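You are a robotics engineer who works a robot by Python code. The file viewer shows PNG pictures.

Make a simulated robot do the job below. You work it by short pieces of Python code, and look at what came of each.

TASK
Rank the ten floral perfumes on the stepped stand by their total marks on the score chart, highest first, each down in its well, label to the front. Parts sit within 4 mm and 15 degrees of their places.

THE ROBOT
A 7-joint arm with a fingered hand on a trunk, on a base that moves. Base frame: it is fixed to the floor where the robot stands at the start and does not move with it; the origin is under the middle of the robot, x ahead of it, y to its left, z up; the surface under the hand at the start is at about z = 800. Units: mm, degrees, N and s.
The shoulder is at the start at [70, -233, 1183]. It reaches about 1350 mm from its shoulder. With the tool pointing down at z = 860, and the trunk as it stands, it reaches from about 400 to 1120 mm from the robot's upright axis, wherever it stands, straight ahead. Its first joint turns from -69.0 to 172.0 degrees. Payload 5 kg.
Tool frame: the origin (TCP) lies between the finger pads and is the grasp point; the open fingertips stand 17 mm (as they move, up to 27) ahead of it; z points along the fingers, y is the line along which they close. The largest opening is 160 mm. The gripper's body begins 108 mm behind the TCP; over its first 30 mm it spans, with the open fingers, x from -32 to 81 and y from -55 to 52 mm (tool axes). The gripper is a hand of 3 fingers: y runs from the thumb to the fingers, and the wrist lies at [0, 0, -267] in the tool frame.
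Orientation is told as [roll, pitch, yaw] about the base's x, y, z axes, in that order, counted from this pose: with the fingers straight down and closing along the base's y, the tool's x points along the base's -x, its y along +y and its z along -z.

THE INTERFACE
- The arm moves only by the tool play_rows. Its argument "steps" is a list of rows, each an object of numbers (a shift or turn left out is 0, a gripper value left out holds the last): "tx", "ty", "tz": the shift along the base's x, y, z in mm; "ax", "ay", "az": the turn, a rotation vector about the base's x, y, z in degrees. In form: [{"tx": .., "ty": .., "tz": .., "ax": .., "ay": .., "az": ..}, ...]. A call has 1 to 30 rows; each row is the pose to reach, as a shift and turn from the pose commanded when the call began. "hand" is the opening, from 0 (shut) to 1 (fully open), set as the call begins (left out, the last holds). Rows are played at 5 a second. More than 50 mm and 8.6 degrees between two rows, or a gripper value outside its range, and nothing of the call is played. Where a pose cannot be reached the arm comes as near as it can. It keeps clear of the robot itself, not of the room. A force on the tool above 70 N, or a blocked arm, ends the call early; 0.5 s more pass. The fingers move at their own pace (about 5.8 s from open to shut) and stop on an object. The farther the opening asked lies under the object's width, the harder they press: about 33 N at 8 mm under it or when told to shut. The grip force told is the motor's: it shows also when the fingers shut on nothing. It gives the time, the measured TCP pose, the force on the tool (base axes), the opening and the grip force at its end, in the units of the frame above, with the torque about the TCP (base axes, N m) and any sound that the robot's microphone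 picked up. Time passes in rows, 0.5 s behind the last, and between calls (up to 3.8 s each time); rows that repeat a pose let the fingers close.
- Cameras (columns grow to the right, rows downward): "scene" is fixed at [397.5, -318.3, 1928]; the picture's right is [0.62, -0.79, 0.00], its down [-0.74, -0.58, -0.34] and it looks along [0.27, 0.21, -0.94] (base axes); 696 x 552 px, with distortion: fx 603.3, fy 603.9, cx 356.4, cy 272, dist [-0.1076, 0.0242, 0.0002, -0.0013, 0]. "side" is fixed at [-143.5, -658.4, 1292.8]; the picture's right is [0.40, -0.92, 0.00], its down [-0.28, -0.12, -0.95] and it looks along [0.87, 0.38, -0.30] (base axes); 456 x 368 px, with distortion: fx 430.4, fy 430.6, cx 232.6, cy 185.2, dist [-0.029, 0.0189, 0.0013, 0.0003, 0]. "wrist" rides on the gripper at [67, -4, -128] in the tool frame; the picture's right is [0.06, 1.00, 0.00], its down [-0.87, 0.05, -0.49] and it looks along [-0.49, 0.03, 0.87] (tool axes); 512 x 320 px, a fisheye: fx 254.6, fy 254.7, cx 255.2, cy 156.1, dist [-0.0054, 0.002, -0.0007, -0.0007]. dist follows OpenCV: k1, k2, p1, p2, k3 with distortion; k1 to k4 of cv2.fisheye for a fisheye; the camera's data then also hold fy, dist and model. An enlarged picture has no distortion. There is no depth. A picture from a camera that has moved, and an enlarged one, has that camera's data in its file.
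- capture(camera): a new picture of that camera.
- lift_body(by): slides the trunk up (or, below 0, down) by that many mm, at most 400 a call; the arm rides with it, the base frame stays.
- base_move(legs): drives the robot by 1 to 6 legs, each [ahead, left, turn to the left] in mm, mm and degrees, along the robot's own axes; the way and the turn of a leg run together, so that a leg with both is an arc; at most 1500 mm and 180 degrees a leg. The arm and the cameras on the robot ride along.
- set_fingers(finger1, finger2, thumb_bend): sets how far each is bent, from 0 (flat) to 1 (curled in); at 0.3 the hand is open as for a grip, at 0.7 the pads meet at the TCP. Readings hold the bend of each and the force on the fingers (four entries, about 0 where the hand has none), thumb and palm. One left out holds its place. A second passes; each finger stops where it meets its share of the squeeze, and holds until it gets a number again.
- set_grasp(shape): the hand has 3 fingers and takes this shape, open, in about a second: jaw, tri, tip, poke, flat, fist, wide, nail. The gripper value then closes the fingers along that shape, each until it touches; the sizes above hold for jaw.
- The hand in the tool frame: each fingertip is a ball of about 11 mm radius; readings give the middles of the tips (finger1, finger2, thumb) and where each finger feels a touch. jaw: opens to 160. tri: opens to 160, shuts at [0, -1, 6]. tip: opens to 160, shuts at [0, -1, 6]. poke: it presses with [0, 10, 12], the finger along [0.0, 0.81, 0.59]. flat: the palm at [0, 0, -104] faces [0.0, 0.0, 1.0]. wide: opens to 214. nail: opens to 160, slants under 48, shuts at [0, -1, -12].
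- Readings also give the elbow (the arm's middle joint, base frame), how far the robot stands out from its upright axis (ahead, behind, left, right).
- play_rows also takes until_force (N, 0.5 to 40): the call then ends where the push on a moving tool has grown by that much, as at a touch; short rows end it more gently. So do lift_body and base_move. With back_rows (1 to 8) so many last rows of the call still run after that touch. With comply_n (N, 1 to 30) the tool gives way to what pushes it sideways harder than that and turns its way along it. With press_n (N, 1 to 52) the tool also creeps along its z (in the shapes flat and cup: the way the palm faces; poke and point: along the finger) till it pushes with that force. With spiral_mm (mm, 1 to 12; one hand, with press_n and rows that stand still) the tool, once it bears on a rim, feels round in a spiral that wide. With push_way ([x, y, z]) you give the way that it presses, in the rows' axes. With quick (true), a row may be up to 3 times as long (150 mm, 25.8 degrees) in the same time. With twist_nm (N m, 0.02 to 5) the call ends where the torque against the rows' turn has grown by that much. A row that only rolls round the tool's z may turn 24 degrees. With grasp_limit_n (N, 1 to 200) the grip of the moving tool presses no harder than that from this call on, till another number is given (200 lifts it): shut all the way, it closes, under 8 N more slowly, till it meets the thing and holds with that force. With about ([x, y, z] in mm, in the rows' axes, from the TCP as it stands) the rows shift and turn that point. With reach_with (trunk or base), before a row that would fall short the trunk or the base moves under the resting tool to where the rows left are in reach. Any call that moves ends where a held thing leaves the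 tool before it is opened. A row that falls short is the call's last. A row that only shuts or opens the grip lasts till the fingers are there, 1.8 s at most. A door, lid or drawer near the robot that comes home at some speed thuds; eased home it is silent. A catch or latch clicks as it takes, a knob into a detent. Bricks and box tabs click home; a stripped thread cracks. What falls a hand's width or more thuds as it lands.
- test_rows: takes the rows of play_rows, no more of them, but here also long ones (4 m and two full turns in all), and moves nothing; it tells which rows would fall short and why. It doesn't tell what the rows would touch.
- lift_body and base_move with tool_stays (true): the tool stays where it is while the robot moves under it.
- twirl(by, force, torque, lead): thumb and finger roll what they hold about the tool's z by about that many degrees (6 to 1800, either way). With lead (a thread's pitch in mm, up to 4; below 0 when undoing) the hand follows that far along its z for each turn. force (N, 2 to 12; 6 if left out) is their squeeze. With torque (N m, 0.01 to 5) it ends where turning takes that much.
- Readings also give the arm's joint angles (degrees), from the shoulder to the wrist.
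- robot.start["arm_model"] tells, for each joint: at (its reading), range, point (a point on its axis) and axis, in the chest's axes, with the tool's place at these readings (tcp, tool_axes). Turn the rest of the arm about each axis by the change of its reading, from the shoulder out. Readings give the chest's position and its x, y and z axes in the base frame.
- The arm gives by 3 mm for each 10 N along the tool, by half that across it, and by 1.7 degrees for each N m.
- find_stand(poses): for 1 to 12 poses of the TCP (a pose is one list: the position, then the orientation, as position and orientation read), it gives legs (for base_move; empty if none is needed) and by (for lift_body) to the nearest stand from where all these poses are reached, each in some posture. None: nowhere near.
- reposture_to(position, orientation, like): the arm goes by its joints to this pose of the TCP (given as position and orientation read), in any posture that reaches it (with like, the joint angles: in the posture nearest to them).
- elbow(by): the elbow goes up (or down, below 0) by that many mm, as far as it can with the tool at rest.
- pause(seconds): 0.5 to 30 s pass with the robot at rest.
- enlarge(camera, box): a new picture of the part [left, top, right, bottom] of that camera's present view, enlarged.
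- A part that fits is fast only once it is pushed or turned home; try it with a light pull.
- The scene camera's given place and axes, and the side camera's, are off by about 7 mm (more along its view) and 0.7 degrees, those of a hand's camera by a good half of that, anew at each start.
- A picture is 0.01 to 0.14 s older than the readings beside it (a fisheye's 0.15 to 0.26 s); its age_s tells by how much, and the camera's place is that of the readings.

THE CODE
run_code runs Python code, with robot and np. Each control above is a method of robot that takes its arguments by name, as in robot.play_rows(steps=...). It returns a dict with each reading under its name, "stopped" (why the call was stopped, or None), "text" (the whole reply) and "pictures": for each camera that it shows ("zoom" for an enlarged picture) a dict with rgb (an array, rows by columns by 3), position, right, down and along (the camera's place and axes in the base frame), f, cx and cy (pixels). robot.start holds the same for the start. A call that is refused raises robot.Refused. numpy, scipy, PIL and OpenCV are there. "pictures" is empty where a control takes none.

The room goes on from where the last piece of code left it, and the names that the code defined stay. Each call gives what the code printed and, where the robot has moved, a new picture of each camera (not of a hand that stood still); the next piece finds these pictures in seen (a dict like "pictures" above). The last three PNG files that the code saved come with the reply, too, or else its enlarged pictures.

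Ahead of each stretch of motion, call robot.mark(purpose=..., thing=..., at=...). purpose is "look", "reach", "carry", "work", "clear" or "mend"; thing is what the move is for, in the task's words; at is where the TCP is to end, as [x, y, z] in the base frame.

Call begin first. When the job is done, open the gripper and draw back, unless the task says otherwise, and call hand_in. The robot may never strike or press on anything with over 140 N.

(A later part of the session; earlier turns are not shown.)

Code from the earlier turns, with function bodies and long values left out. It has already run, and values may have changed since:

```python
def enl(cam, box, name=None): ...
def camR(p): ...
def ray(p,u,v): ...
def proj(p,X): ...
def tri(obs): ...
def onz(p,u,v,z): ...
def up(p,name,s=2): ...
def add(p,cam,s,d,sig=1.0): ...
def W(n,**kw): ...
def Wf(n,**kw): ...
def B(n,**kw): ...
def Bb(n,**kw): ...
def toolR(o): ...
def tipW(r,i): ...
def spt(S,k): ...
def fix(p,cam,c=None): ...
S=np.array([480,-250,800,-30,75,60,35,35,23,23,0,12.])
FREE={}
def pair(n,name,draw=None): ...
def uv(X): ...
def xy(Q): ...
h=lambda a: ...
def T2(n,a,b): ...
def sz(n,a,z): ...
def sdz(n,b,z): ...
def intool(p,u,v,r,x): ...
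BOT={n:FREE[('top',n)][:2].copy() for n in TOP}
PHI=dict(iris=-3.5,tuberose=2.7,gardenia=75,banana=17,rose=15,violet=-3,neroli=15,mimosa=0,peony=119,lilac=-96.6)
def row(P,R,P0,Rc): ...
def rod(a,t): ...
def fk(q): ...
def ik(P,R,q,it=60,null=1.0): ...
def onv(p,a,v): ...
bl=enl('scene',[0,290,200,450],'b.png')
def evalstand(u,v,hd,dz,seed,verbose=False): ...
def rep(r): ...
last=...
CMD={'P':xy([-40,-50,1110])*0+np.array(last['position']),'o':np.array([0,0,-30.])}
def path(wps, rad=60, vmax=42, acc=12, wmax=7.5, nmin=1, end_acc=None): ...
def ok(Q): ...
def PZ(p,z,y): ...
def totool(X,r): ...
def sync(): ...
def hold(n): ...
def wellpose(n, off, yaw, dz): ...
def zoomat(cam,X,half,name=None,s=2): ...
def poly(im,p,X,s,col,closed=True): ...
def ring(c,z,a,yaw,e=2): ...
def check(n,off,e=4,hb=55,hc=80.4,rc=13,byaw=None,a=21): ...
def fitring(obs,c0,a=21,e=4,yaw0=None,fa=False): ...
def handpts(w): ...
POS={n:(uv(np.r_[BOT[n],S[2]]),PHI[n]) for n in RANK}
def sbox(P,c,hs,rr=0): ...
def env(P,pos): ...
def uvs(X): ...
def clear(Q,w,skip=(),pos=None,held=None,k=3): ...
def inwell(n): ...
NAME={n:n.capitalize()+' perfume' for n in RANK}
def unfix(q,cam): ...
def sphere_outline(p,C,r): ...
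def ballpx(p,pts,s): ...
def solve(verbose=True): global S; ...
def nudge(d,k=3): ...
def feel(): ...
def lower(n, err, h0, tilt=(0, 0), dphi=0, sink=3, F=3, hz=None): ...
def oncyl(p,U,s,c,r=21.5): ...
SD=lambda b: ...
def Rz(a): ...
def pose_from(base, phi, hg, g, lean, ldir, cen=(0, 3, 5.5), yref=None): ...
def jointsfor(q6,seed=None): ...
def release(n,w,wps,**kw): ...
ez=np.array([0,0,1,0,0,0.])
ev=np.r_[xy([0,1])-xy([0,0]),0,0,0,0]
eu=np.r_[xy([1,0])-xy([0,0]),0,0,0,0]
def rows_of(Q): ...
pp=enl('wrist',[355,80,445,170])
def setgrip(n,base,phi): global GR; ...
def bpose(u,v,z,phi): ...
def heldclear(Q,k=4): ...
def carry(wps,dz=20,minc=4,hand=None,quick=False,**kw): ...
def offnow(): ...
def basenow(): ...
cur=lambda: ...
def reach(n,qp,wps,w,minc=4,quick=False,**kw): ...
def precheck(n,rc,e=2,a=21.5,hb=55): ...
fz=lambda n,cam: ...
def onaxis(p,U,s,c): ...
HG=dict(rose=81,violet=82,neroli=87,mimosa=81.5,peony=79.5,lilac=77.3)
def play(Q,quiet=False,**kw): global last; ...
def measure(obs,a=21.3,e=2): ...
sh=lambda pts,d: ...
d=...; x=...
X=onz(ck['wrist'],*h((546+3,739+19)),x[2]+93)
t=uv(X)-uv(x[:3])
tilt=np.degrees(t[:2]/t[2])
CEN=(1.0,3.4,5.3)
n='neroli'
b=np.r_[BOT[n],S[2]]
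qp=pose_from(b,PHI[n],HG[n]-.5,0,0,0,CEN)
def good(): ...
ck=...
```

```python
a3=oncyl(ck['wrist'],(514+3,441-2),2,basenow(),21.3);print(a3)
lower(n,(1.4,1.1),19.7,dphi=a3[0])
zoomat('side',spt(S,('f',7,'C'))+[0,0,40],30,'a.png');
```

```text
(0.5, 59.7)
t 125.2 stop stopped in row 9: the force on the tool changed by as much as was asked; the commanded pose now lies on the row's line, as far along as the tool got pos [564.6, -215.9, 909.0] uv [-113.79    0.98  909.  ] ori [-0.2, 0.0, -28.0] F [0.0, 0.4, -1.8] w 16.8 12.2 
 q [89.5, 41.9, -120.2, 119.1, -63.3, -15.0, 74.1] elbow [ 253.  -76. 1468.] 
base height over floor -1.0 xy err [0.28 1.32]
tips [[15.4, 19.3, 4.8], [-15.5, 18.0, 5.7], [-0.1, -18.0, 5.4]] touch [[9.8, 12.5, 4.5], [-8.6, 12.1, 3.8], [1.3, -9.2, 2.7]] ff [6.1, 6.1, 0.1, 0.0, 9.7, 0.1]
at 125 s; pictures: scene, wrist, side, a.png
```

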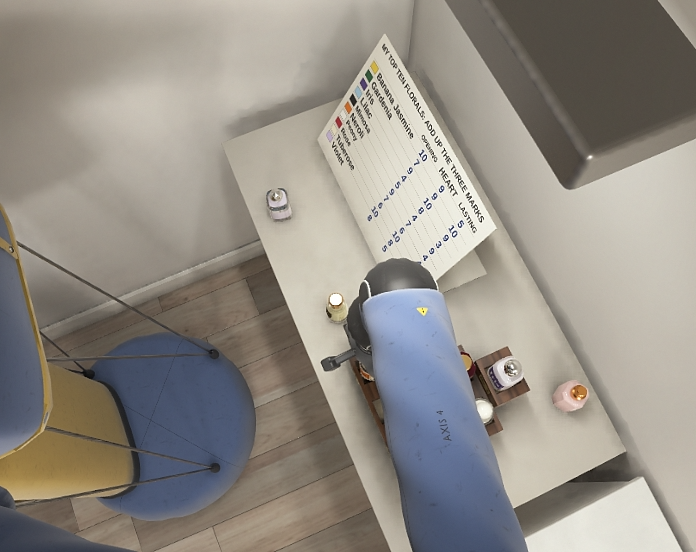

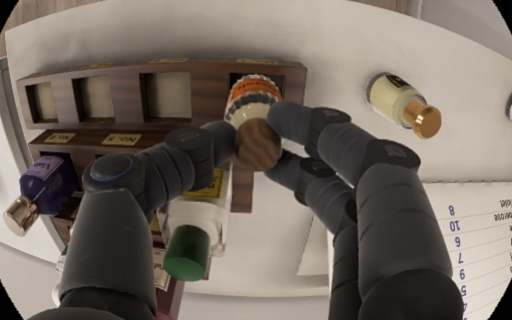

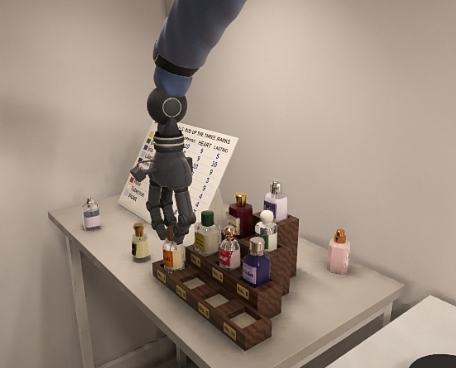

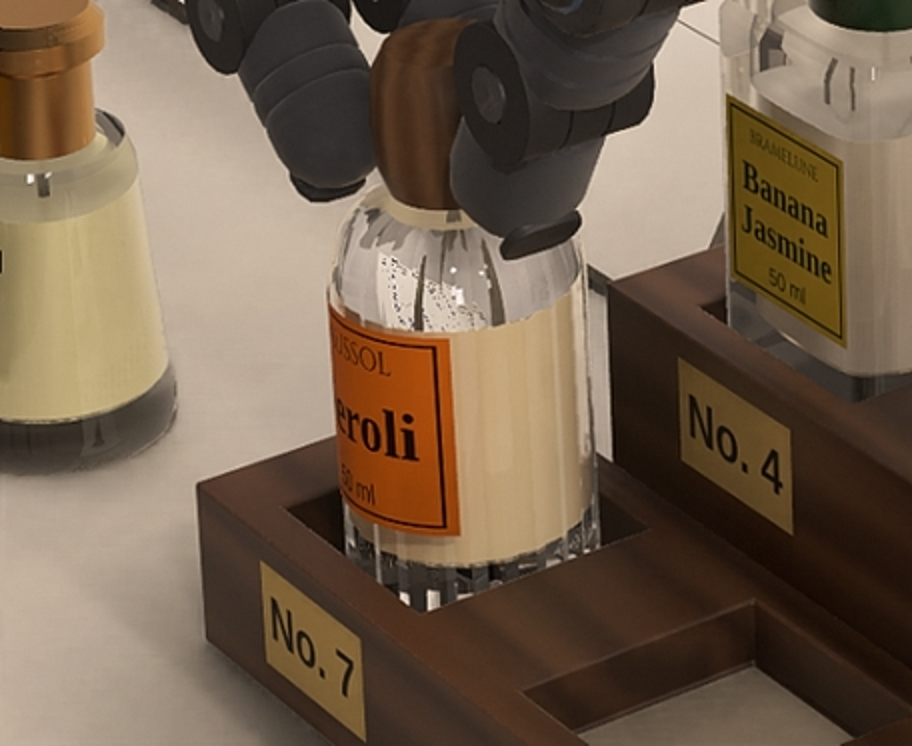

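```python
release('neroli',37,[cur()+ez*46]);print(CMD['P']-last['position'])
CMD['P']+=0.5*(np.array(last['position'])-CMD['P'])
CEN=(1.0,4.3,5.3)
n='mimosa';b=np.r_[BOT[n],S[2]];qp=pose_from(b,PHI[n],80.5,4,0,0,CEN)
if reach(n,qp,[qp+ez*72],37,rad=[45],vmax=40): pc=precheck(n,10.5);print(CMD['P']-last['position'])
```

```text
clear 5 [('banana', 22.2), ('step1', 35.1), ('rose', 50.8)]
t 127.4 stop None pos [563.9, -215.5, 956.6] uv [-113.82    0.17  956.6 ] ori [-0.1, -0.4, -28.1] F [-0.2, 0.1, -0.2] w 36.2 0.0 
 q [92.7, 43.2, -118.2, 122.3, -66.5, -12.5, 76.3] elbow [ 262.  -79. 1493.] 
[-0.13 -0.16 -1.6 ]
11 [('neroli', 18.9), ('banana', 37.0), ('step0', 63.9), ('table', 67.8), ('rose', 75.8)] [('mimosa', 3.8), ('step0', 63.9)]
t 129.7 stop None pos [612.6, -94.6, 885.2] uv [-243.46  -13.26  885.2 ] ori [-0.2, 0.1, -55.3] F [0.0, -0.3, -0.5] w 36.2 0.0 
 q [84.5, 28.4, -116.5, 116.1, -65.8, -16.9, 112.8] elbow [ 137.  -13. 1429.] 
top in tool [ 1.91  3.9  -2.12]
[-0.87  0.56  0.78]
at 130 s; pictures: scene, wrist, side, a.png, b.png
```

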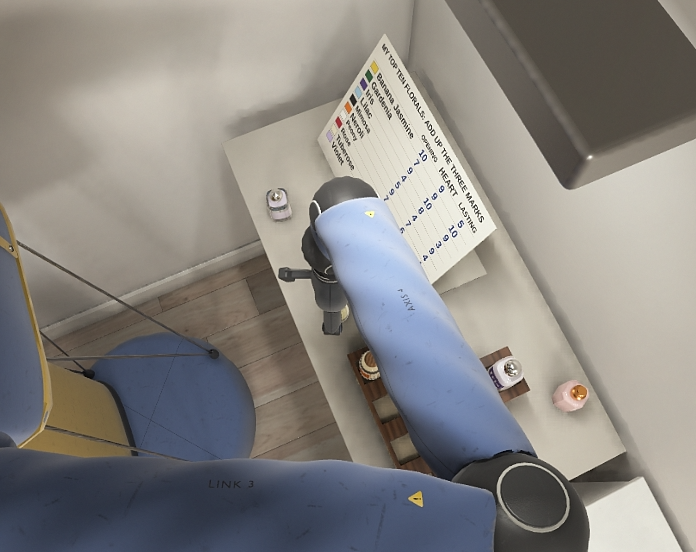

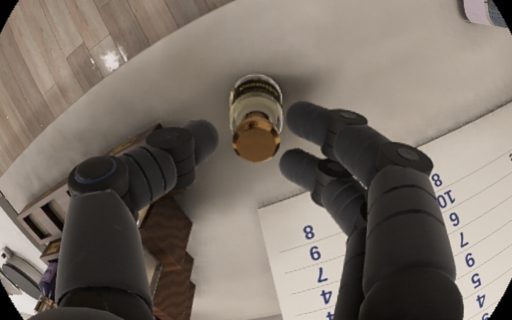

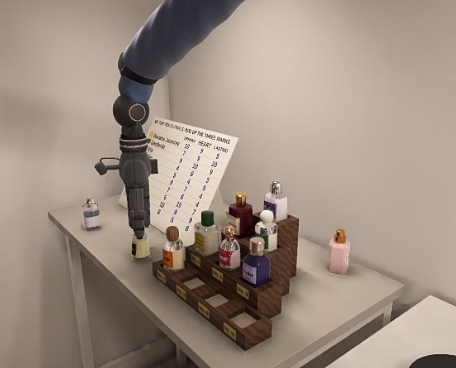

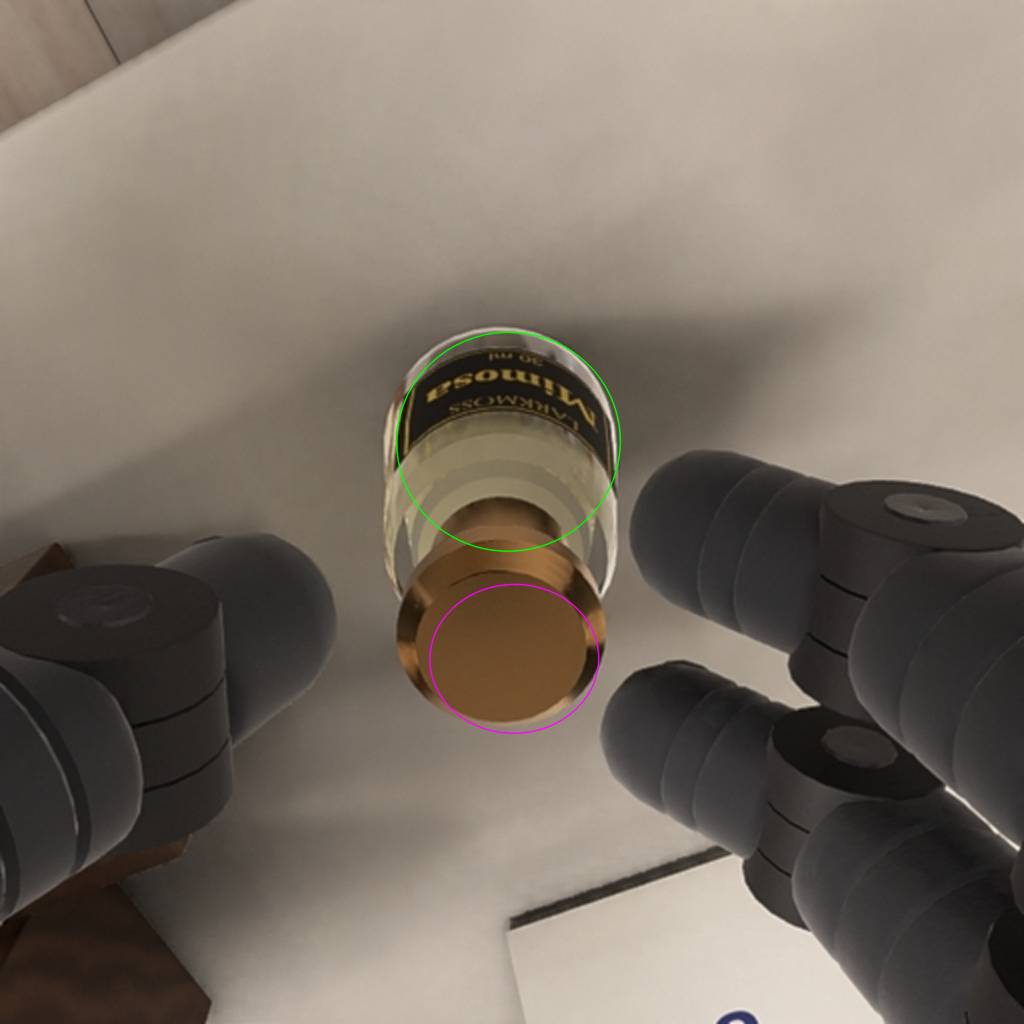

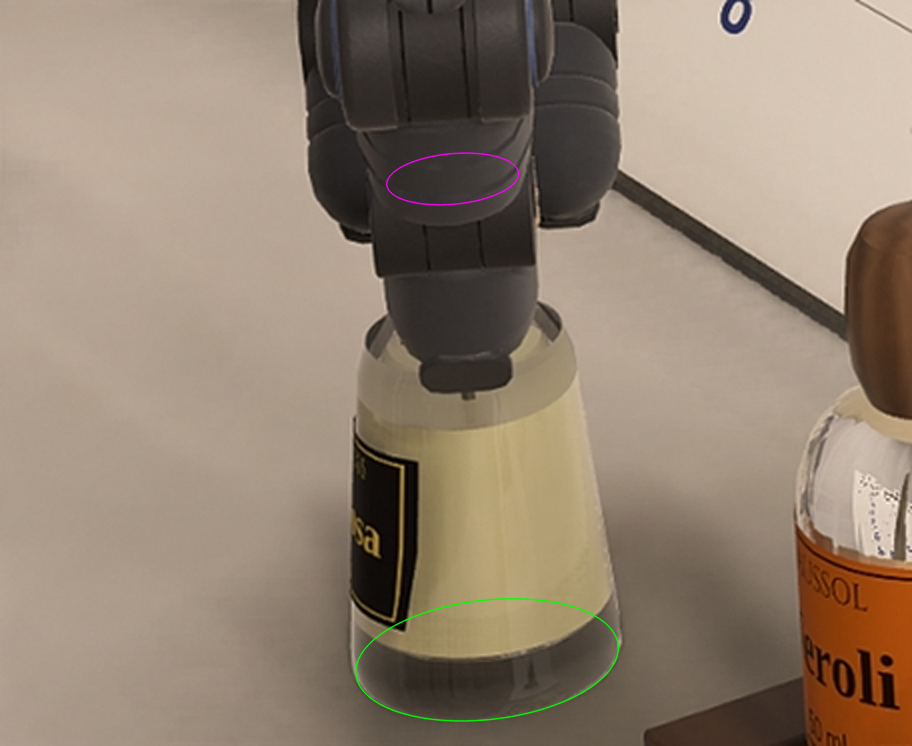

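```python
play(nudge([0.6,0,0],6),hand=12/160,grasp_limit_n=12);feel()
if good():
    setgrip(n,b,PHI[n])
    if carry([(-246,-16,880,-30),(-150,-68,892,-8),(-39,-55,878,0),(-39,0,862,0)],rad=[45,50,40,16],vmax=36):
        ck=check(n,offnow(),e=2,hb=50,hc=87,rc=10.5,a=21.8)
else: pc=precheck(n,10.5)
```

```text
t 131.7 stop None pos [611.9, -93.4, 885.6] uv [-244.2   -14.44  885.6 ] ori [-0.2, 0.0, -55.5] F [-0.7, -0.6, 0.9] w 19.6 12.6 
 q [84.5, 28.3, -116.5, 116.2, -65.9, -17.0, 112.9] elbow [ 137.   -8. 1425.] 
tips [[15.4, 18.9, 6.7], [-14.5, 17.7, 5.4], [0.3, -18.8, 4.2]] touch [[9.5, 13.1, 5.8], [-9.0, 12.7, 5.5], [1.3, -10.2, 3.7]] ff [5.4, 4.0, 0.0, 0.1, 9.2, 0.0]
16 [('banana', 14.9), ('neroli', 19.9), ('rose', 25.8), ('step1', 43.3)] [('step0', 7.9), ('step1', 8.9), ('neroli', 19.3), ('banana', 23.2)]
t 135.2 stop None pos [528.5, -286.3, 922.9] uv [-34.68   1.95 922.9 ] ori [-0.3, 0.2, -23.6] F [-0.5, -0.4, -0.7] w 19.1 12.1 
 q [92.2, 50.3, -121.4, 119.8, -63.5, -13.4, 61.6] elbow [ 316. -133. 1482.] 
tips [[15.4, 18.9, 6.7], [-14.5, 17.7, 5.4], [0.3, -18.8, 4.2]] touch [[9.8, 12.9, 6.2], [-9.1, 13.7, 5.1], [1.4, -10.0, 4.2]] ff [5.6, 4.1, 0.0, 0.0, 9.0, 0.0]
base vs well floor [ 0.74  0.85 18.19]
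at 135 s; pictures: scene, wrist, side, a.png, b.png, c.png
```

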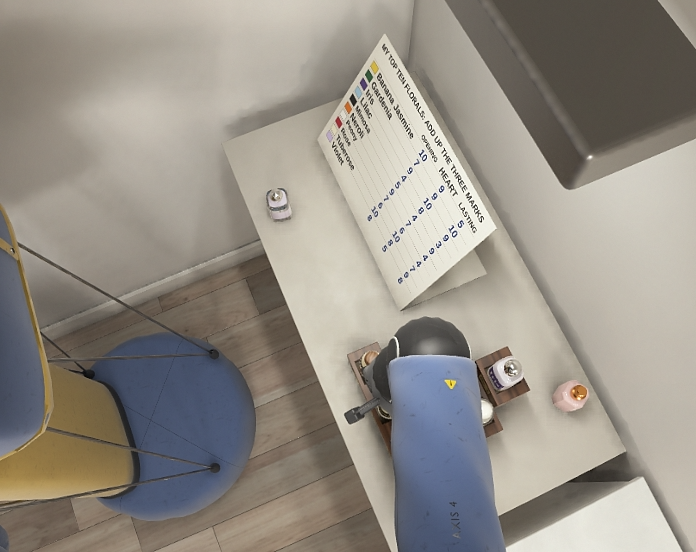

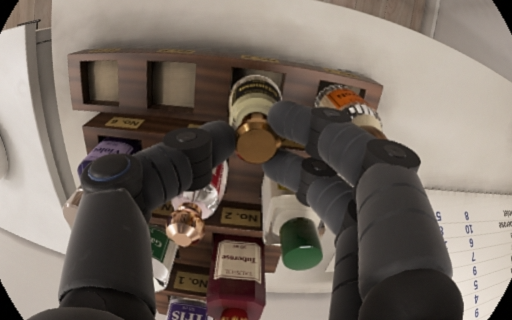

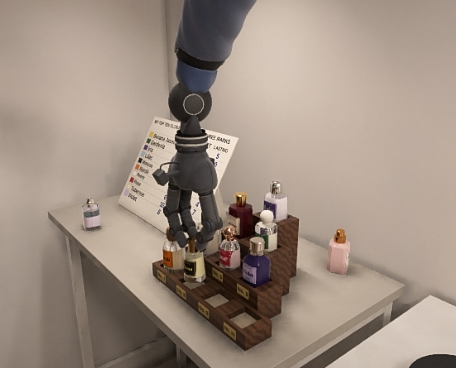

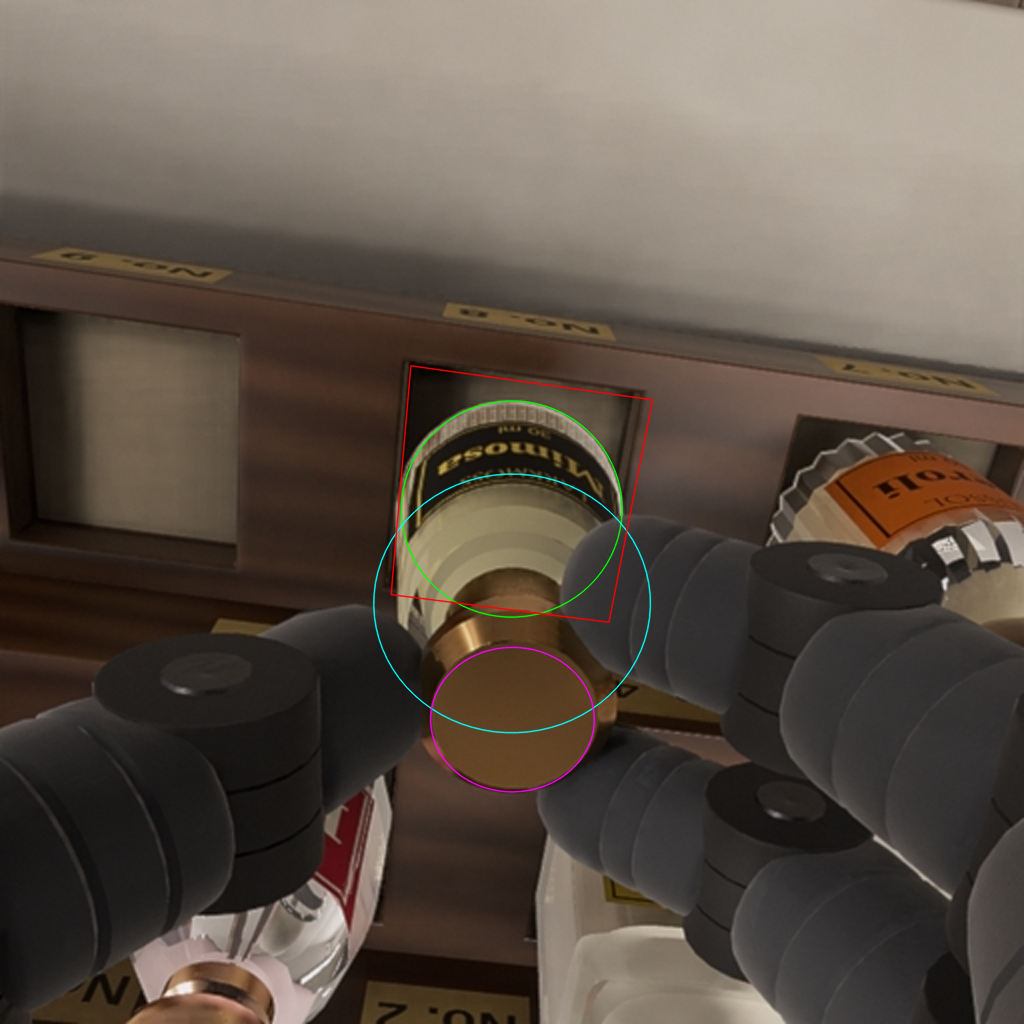

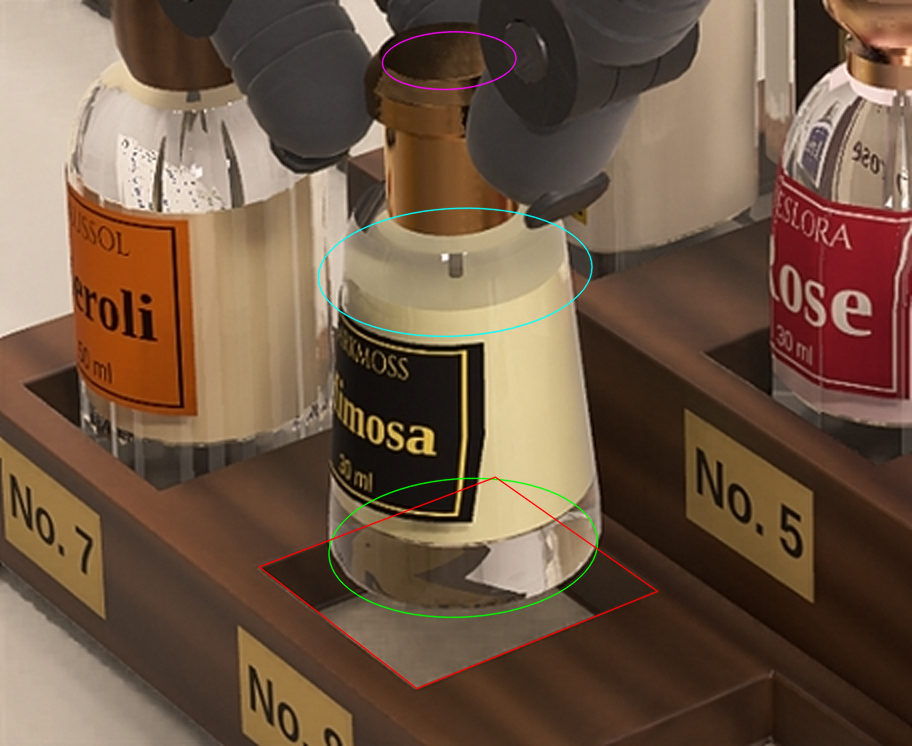

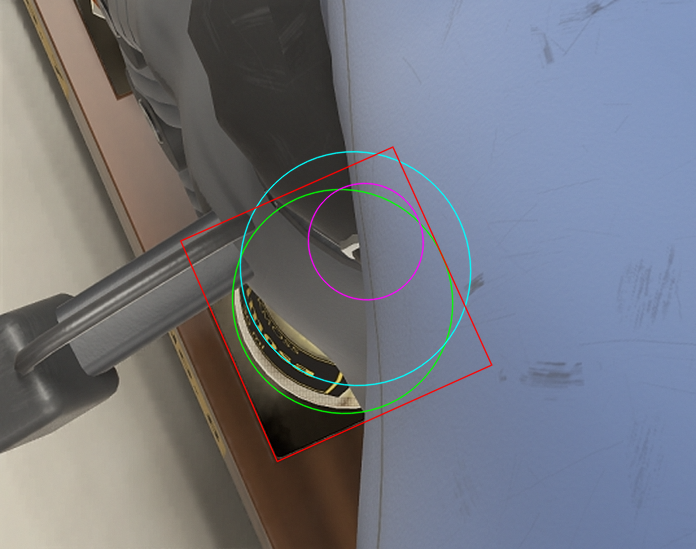

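```python
a3=oncyl(ck['wrist'],(524,431),2,basenow(),20.5);print(a3)
lower(n,(-0.3,1.8),19.3,dphi=a3[0])
zoomat('side',spt(S,('f',8,'C'))+[0,0,40],30,'a.png');
```

```text
(1.6, 55.1)
t 137.7 stop stopped in row 9: the force on the tool changed by as much as was asked; the commanded pose now lies on the row's line, as far along as the tool got pos [525.6, -283.4, 905.3] uv [-35.89  -1.97 905.3 ] ori [-0.3, 0.1, -24.8] F [-0.1, 0.1, -1.2] w 19.2 12.3 
 q [90.3, 50.1, -121.4, 118.9, -62.4, -14.6, 62.1] elbow [ 312. -130. 1468.] 
base height over floor 1.6999999999999318 xy err [-1.51 -1.99]
tips [[15.4, 18.9, 6.7], [-14.5, 17.7, 5.4], [0.3, -18.8, 4.2]] touch [[9.9, 12.7, 5.7], [-9.5, 13.6, 4.8], [1.0, -9.6, 3.7]] ff [5.5, 4.4, 0.0, 0.0, 9.3, 0.0]
at 138 s; pictures: scene, wrist, side, a.png
```

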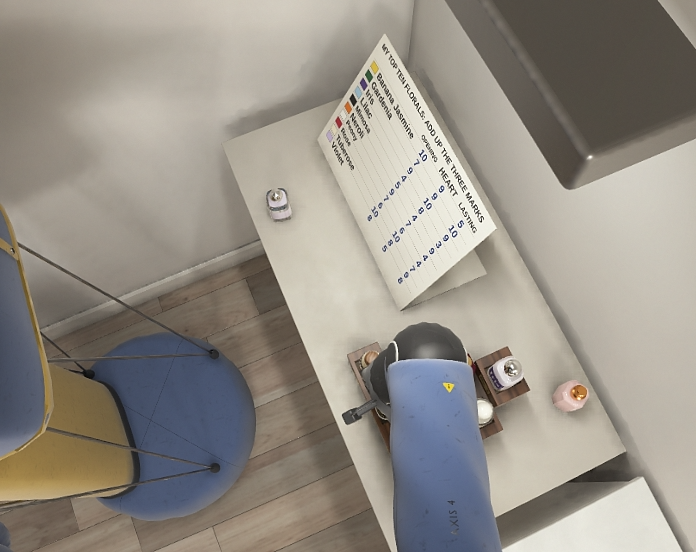

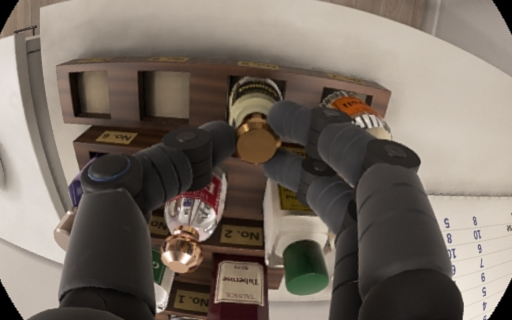

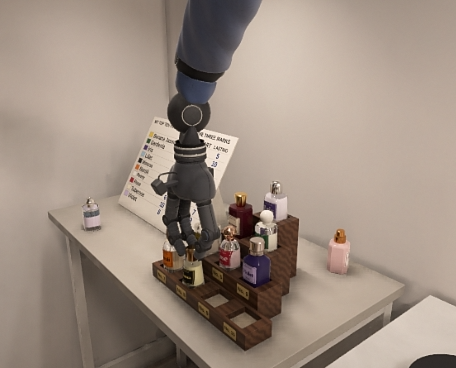

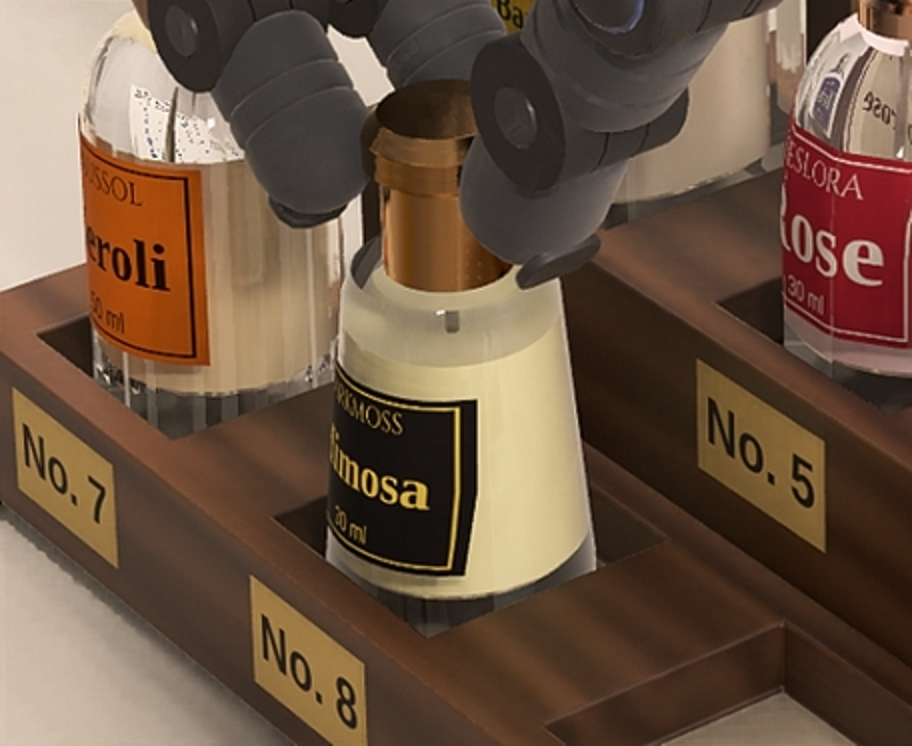

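```python
pw1=fix(enl('scene',[370,0,470,85]),'scene');up(pw1,'a.png',1)
pw2=fix(enl('side',[135,10,200,120]),'side');up(pw2,'b.png',2)
pw3=fix(enl('side',[375,270,456,345]),'side');up(pw3,'c.png',2)
pos=dict(POS);pos['mimosa']=inwell('mimosa');m='peony';b_=np.r_[BOT[m],S[2]];wf=spt(S,('f',9,'C'));best=[]
for lean in(0,4,8):
    best=[]
    for ld in([0] if lean==0 else range(-180,180,20)):
        for g in list(range(-6,50,3))+list(range(150,195,5)):
            a=clear(pose_from(b_,119,80,g,lean,ld,CEN),35,[m],pos,k=1)[0];c_=clear(pose_from(wf,0,80,g,lean,ld,CEN),29,[m],pos,k=1)[0];best.append((min(a[1],c_[1]),lean,ld,g,a,c_))
    for r in sorted(best,reverse=True)[:4]: print(r)
```

```text
(8.6, 0, 0, 160, ('wall', 8.6), ('rose', 9.1))
(8.2, 0, 0, 12, ('wall', 8.2), ('mimosa', 11.9))
(7.7, 0, 0, 165, ('wall', 7.7), ('rose', 12.3))
(7.6, 0, 0, 180, ('wall', 7.6), ('violet', 9.4))
(11.6, 4, 160, 175, ('wall', 11.6), ('mimosa', 11.6))
(11.6, 4, 140, 170, ('wall', 11.6), ('mimosa', 12.0))
(11.5, 4, 160, 170, ('wall', 11.6), ('mimosa', 11.5))
(11.5, 4, 140, 175, ('wall', 11.5), ('mimosa', 12.1))
(12.2, 8, 100, 170, ('wall', 12.9), ('rose', 12.2))
(11.3, 8, 120, 170, ('wall', 15.0), ('mimosa', 11.3))
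(10.8, 8, 120, 175, ('wall', 14.9), ('violet', 10.8))
(10.8, 8, 100, 9, ('wall', 12.9), ('violet', 10.8))
at 138 s; pictures: a.png, b.png, c.png
```

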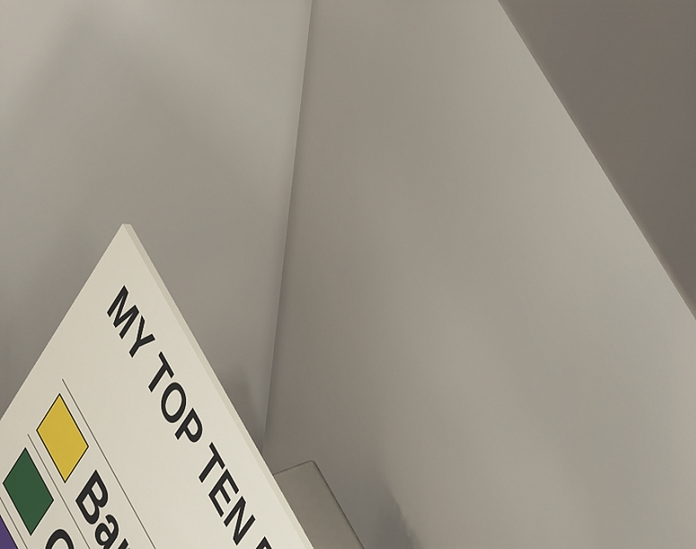

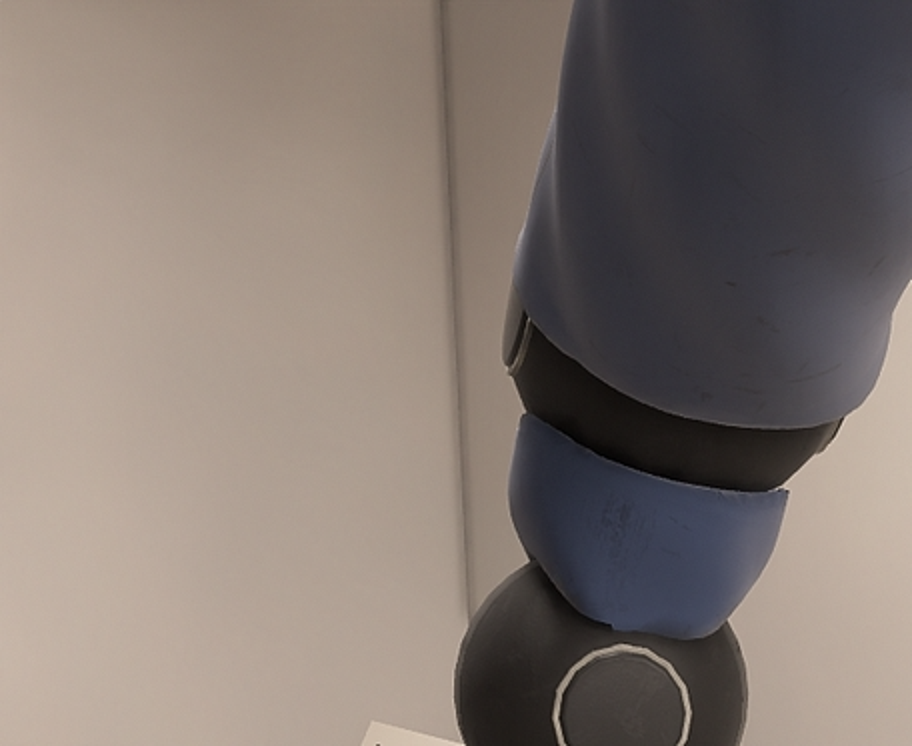

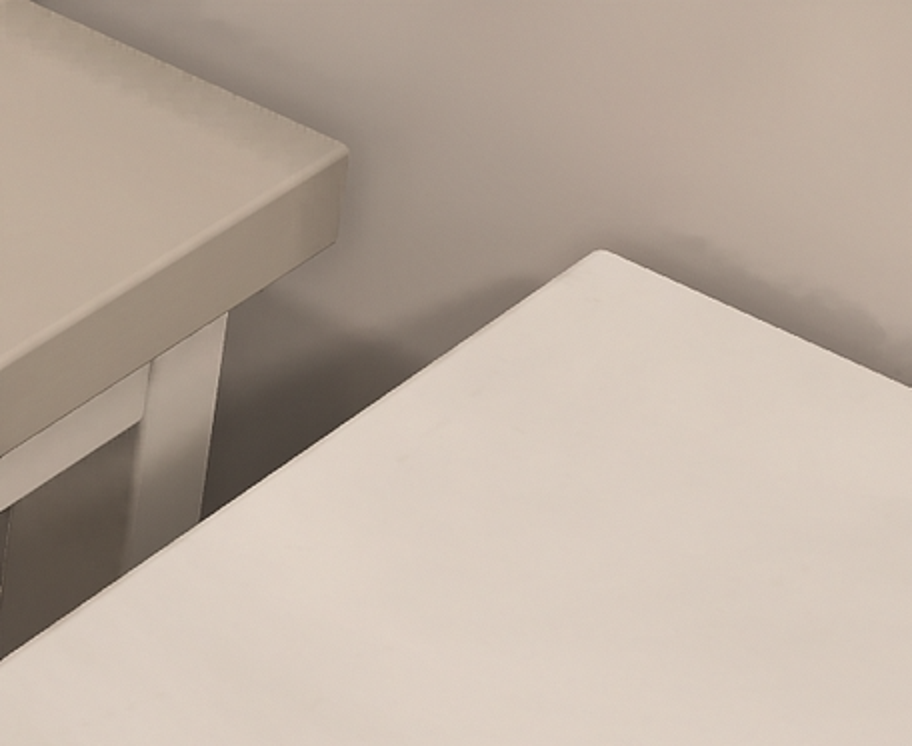

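```python
for a,b2 in[((311,10),(443,30)),((290,200),(455,300)),((268,410),(467,580))]:
    o1,d1=ray(pw1,*a);o2,d2=ray(pw2,*h(b2));t=np.linalg.solve(np.c_[d1[:2],-d2[:2]],(o2-o1)[:2]);print('corner',uv(o1+t[0]*d1))
print('table back corners',uv(onz(pw1,314,460,S[2])),uv(onz(pw3,*h((348,147)),S[2])))
for g in(10,12,13,14,15,16,18): print(g,clear(pose_from(b_,119,80,g,0,0,(1,3.5,5.3)),34,[m],pos,k=1),clear(pose_from(wf,0,80,g,0,0,(1,3.5,5.3)),29,[m],pos,k=3))
print([onaxis(fz('peony','side'),SD(a),1.5,BOT['peony']) for a in[(990,95),(984,112),(1112,118),(981,160),(1110,170),(955,143),(930,190),(1156,180),(1140,162)]])
print([totool(np.r_[0,0,0],last)*0+uv(onz(fix(pp,'wrist'),*h(a),S[2]))-uv(b_) for a in[(129,359),(230,287),(468,306)]])
```

```text
corner [-832.35  425.29  874.56]
corner [-765.58  386.25  864.02]
corner [-588.32  282.22 1002.5 ]
table back corners [-702.96  372.46  800.18] [211.81 370.88 800.18]
10 [('wall', 9.1)] [('mimosa', 11.8), ('violet', 13.6), ('rose', 15.5)]
12 [('wall', 8.8)] [('mimosa', 11.2), ('violet', 12.3), ('rose', 17.1)]
13 [('wall', 8.0)] [('mimosa', 11.0), ('violet', 11.6), ('rose', 18.0)]
14 [('wall', 7.1)] [('mimosa', 10.8), ('violet', 11.0), ('rose', 18.8)]
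15 [('wall', 6.3)] [('violet', 10.3), ('mimosa', 10.4), ('rose', 19.6)]
16 [('wall', 5.5)] [('violet', 9.7), ('mimosa', 10.1), ('rose', 20.4)]
18 [('wall', 4.0)] [('violet', 8.4), ('mimosa', 9.5), ('rose', 22.1)]
[(11.8, 84.8), (12.7, 80.8), (13.1, 82.7), (12.5, 69.8), (13.7, 70.9), (18.1, 73.1), (22.4, 61.7), (23.0, 70.0), (19.5, 73.6)]
[array([-24.35,  -0.46,   0.  ]), array([-20.99,  12.13,   0.  ]), array([ 1.49, 24.39,  0.  ])]
at 138 s; pictures: none, as the robot has not moved
```

```python
print([uv(onz(fix(bl,'scene'),*a,0)) for a in [(160,186),(556,27)]])
release('mimosa',31,[cur()+ez*48]);print(CMD['P']-last['position'])
CMD['P']+=0.5*(np.array(last['position'])-CMD['P'])
n='peony';b=np.r_[BOT[n],S[2]];qp=pose_from(b,PHI[n],80.3,11,0,0,(0.3,3.2,5.3))
qh=qp+ez*40-ev*1
if reach(n,qh,[PZ(xy([20,0]),1010,S[3]+20),PZ(xy([110,150]),1030,S[3]+85),PZ(xy([92,290]),1005,qp[5]),qp+ez*75-ev*2],35,rad=[50,70,30,20],vmax=44,wmax=8.2):
    pc=precheck(n,8,e=4.5);print(CMD['P']-last['position']);zoomat('scene',FREE[('top',n)],50,'c.png',1)
```

```text
[array([-756.15, -902.  ,    0.  ]), array([-757.7 , -486.44,    0.  ])]
clear 5 [('neroli', 10.0), ('banana', 11.8), ('rose', 21.2)]
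t 139.7 stop None pos [525.6, -284.9, 954.4] uv [-34.56  -1.27 954.4 ] ori [-0.3, 0.1, -24.8] F [-0.1, -0.1, 0.4] w 30.5 0.0 
 q [93.7, 51.6, -119.3, 121.8, -66.3, -11.9, 64.1] elbow [ 321. -142. 1496.] 
[ 0.32  0.27 -1.1 ]
24 [('wall', 10.3), ('banana', 26.7), ('mimosa', 34.3), ('rose', 34.7), ('gardenia', 37.0)] [('wall', 10.3), ('peony', 15.8)]
t 144.8 stop None pos [751.7, -529.0, 923.5] uv [ 75.62 312.69 923.5 ] ori [0.0, -0.3, 102.5] F [-0.2, 0.5, -0.1] w 33.3 0.1 
 q [92.2, 37.0, -122.6, 71.2, -60.6, 11.1, -93.8] elbow [ 216.  -50. 1486.] 
top in tool [ 1.27  3.24 25.61]
[-0.73 -0.38  2.28]
at 145 s; pictures: scene, wrist, side, a.png, b.png, c.png
```

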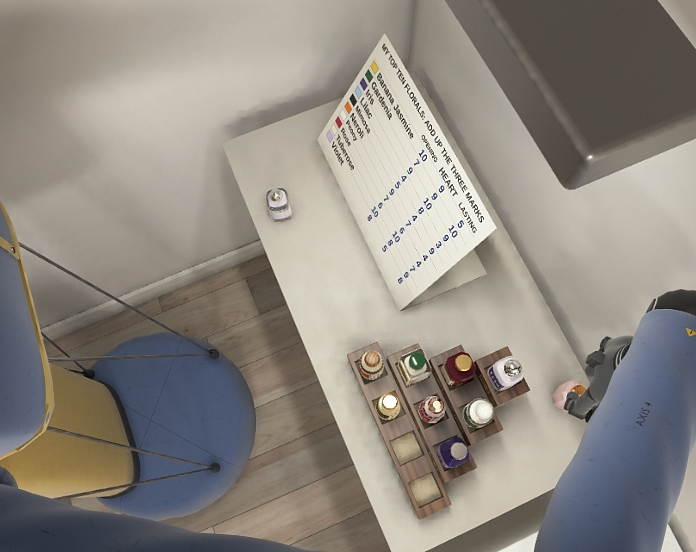

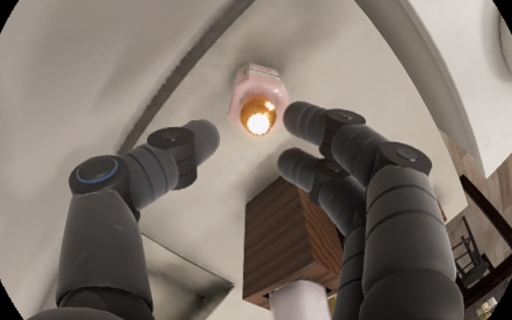

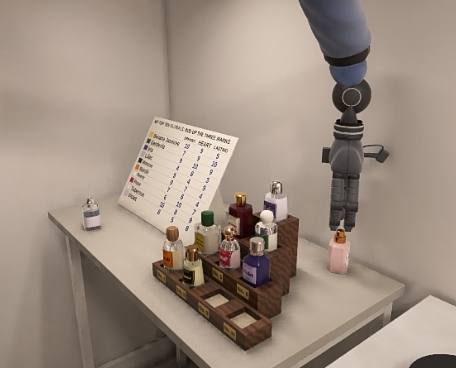

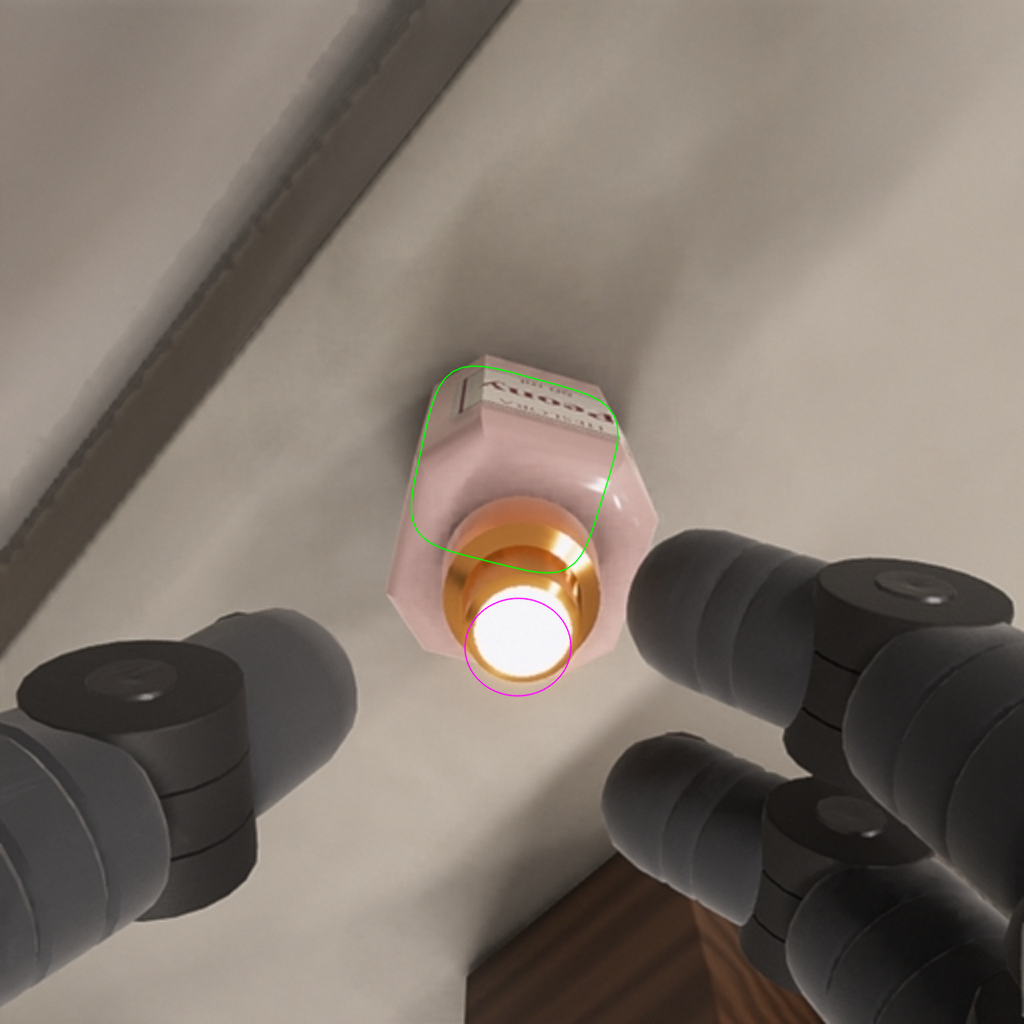

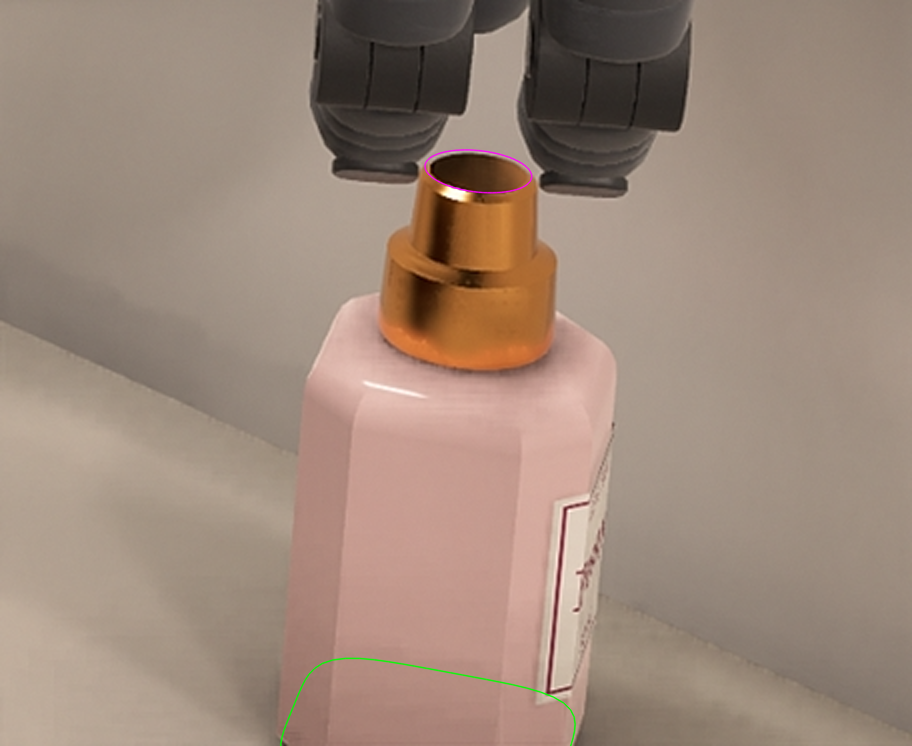

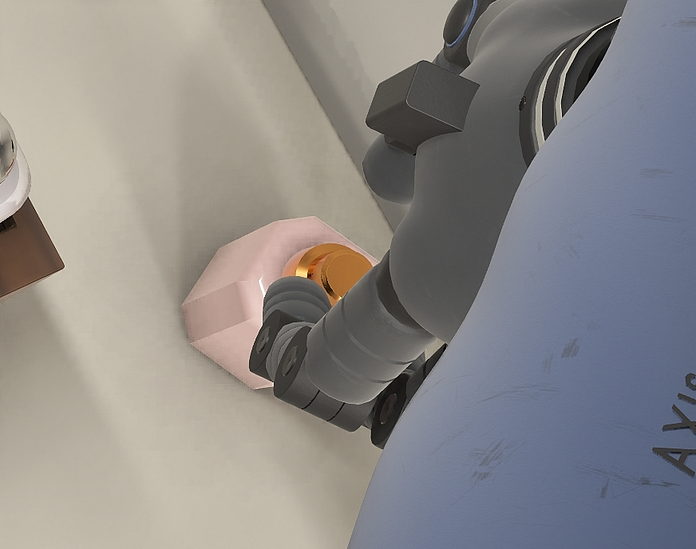

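```python
q=cur()-ez*38;q[:3]+=toolR(CMD['o'])@np.array([0.8,0,0])
robot.mark(purpose='reach',thing=NAME[n],at=[float(a) for a in q[:3]])
Q=path([q],acc=8,end_acc=5);play(np.vstack([Q,Q[-1]]));feel()
pc=precheck(n,8,e=4.5)
```

```text
t 146.1 stop None pos [751.1, -529.5, 886.9] uv [ 76.34 312.39 886.9 ] ori [0.1, -0.3, 102.4] F [0.1, -0.6, -0.8] w 33.3 0.1 
 q [89.3, 36.0, -122.6, 68.8, -58.6, 10.6, -94.3] elbow [ 207.  -41. 1465.] 
tips [[14.8, 28.3, 5.8], [-15.2, 28.1, 7.5], [0.4, -29.6, 5.0]] touch None ff [0.0, 0.0, 0.1, 0.0, 0.1, 0.0]
top in tool [  0.72   2.56 -10.98]
at 146 s; pictures: scene, wrist, side, a.png, b.png
```

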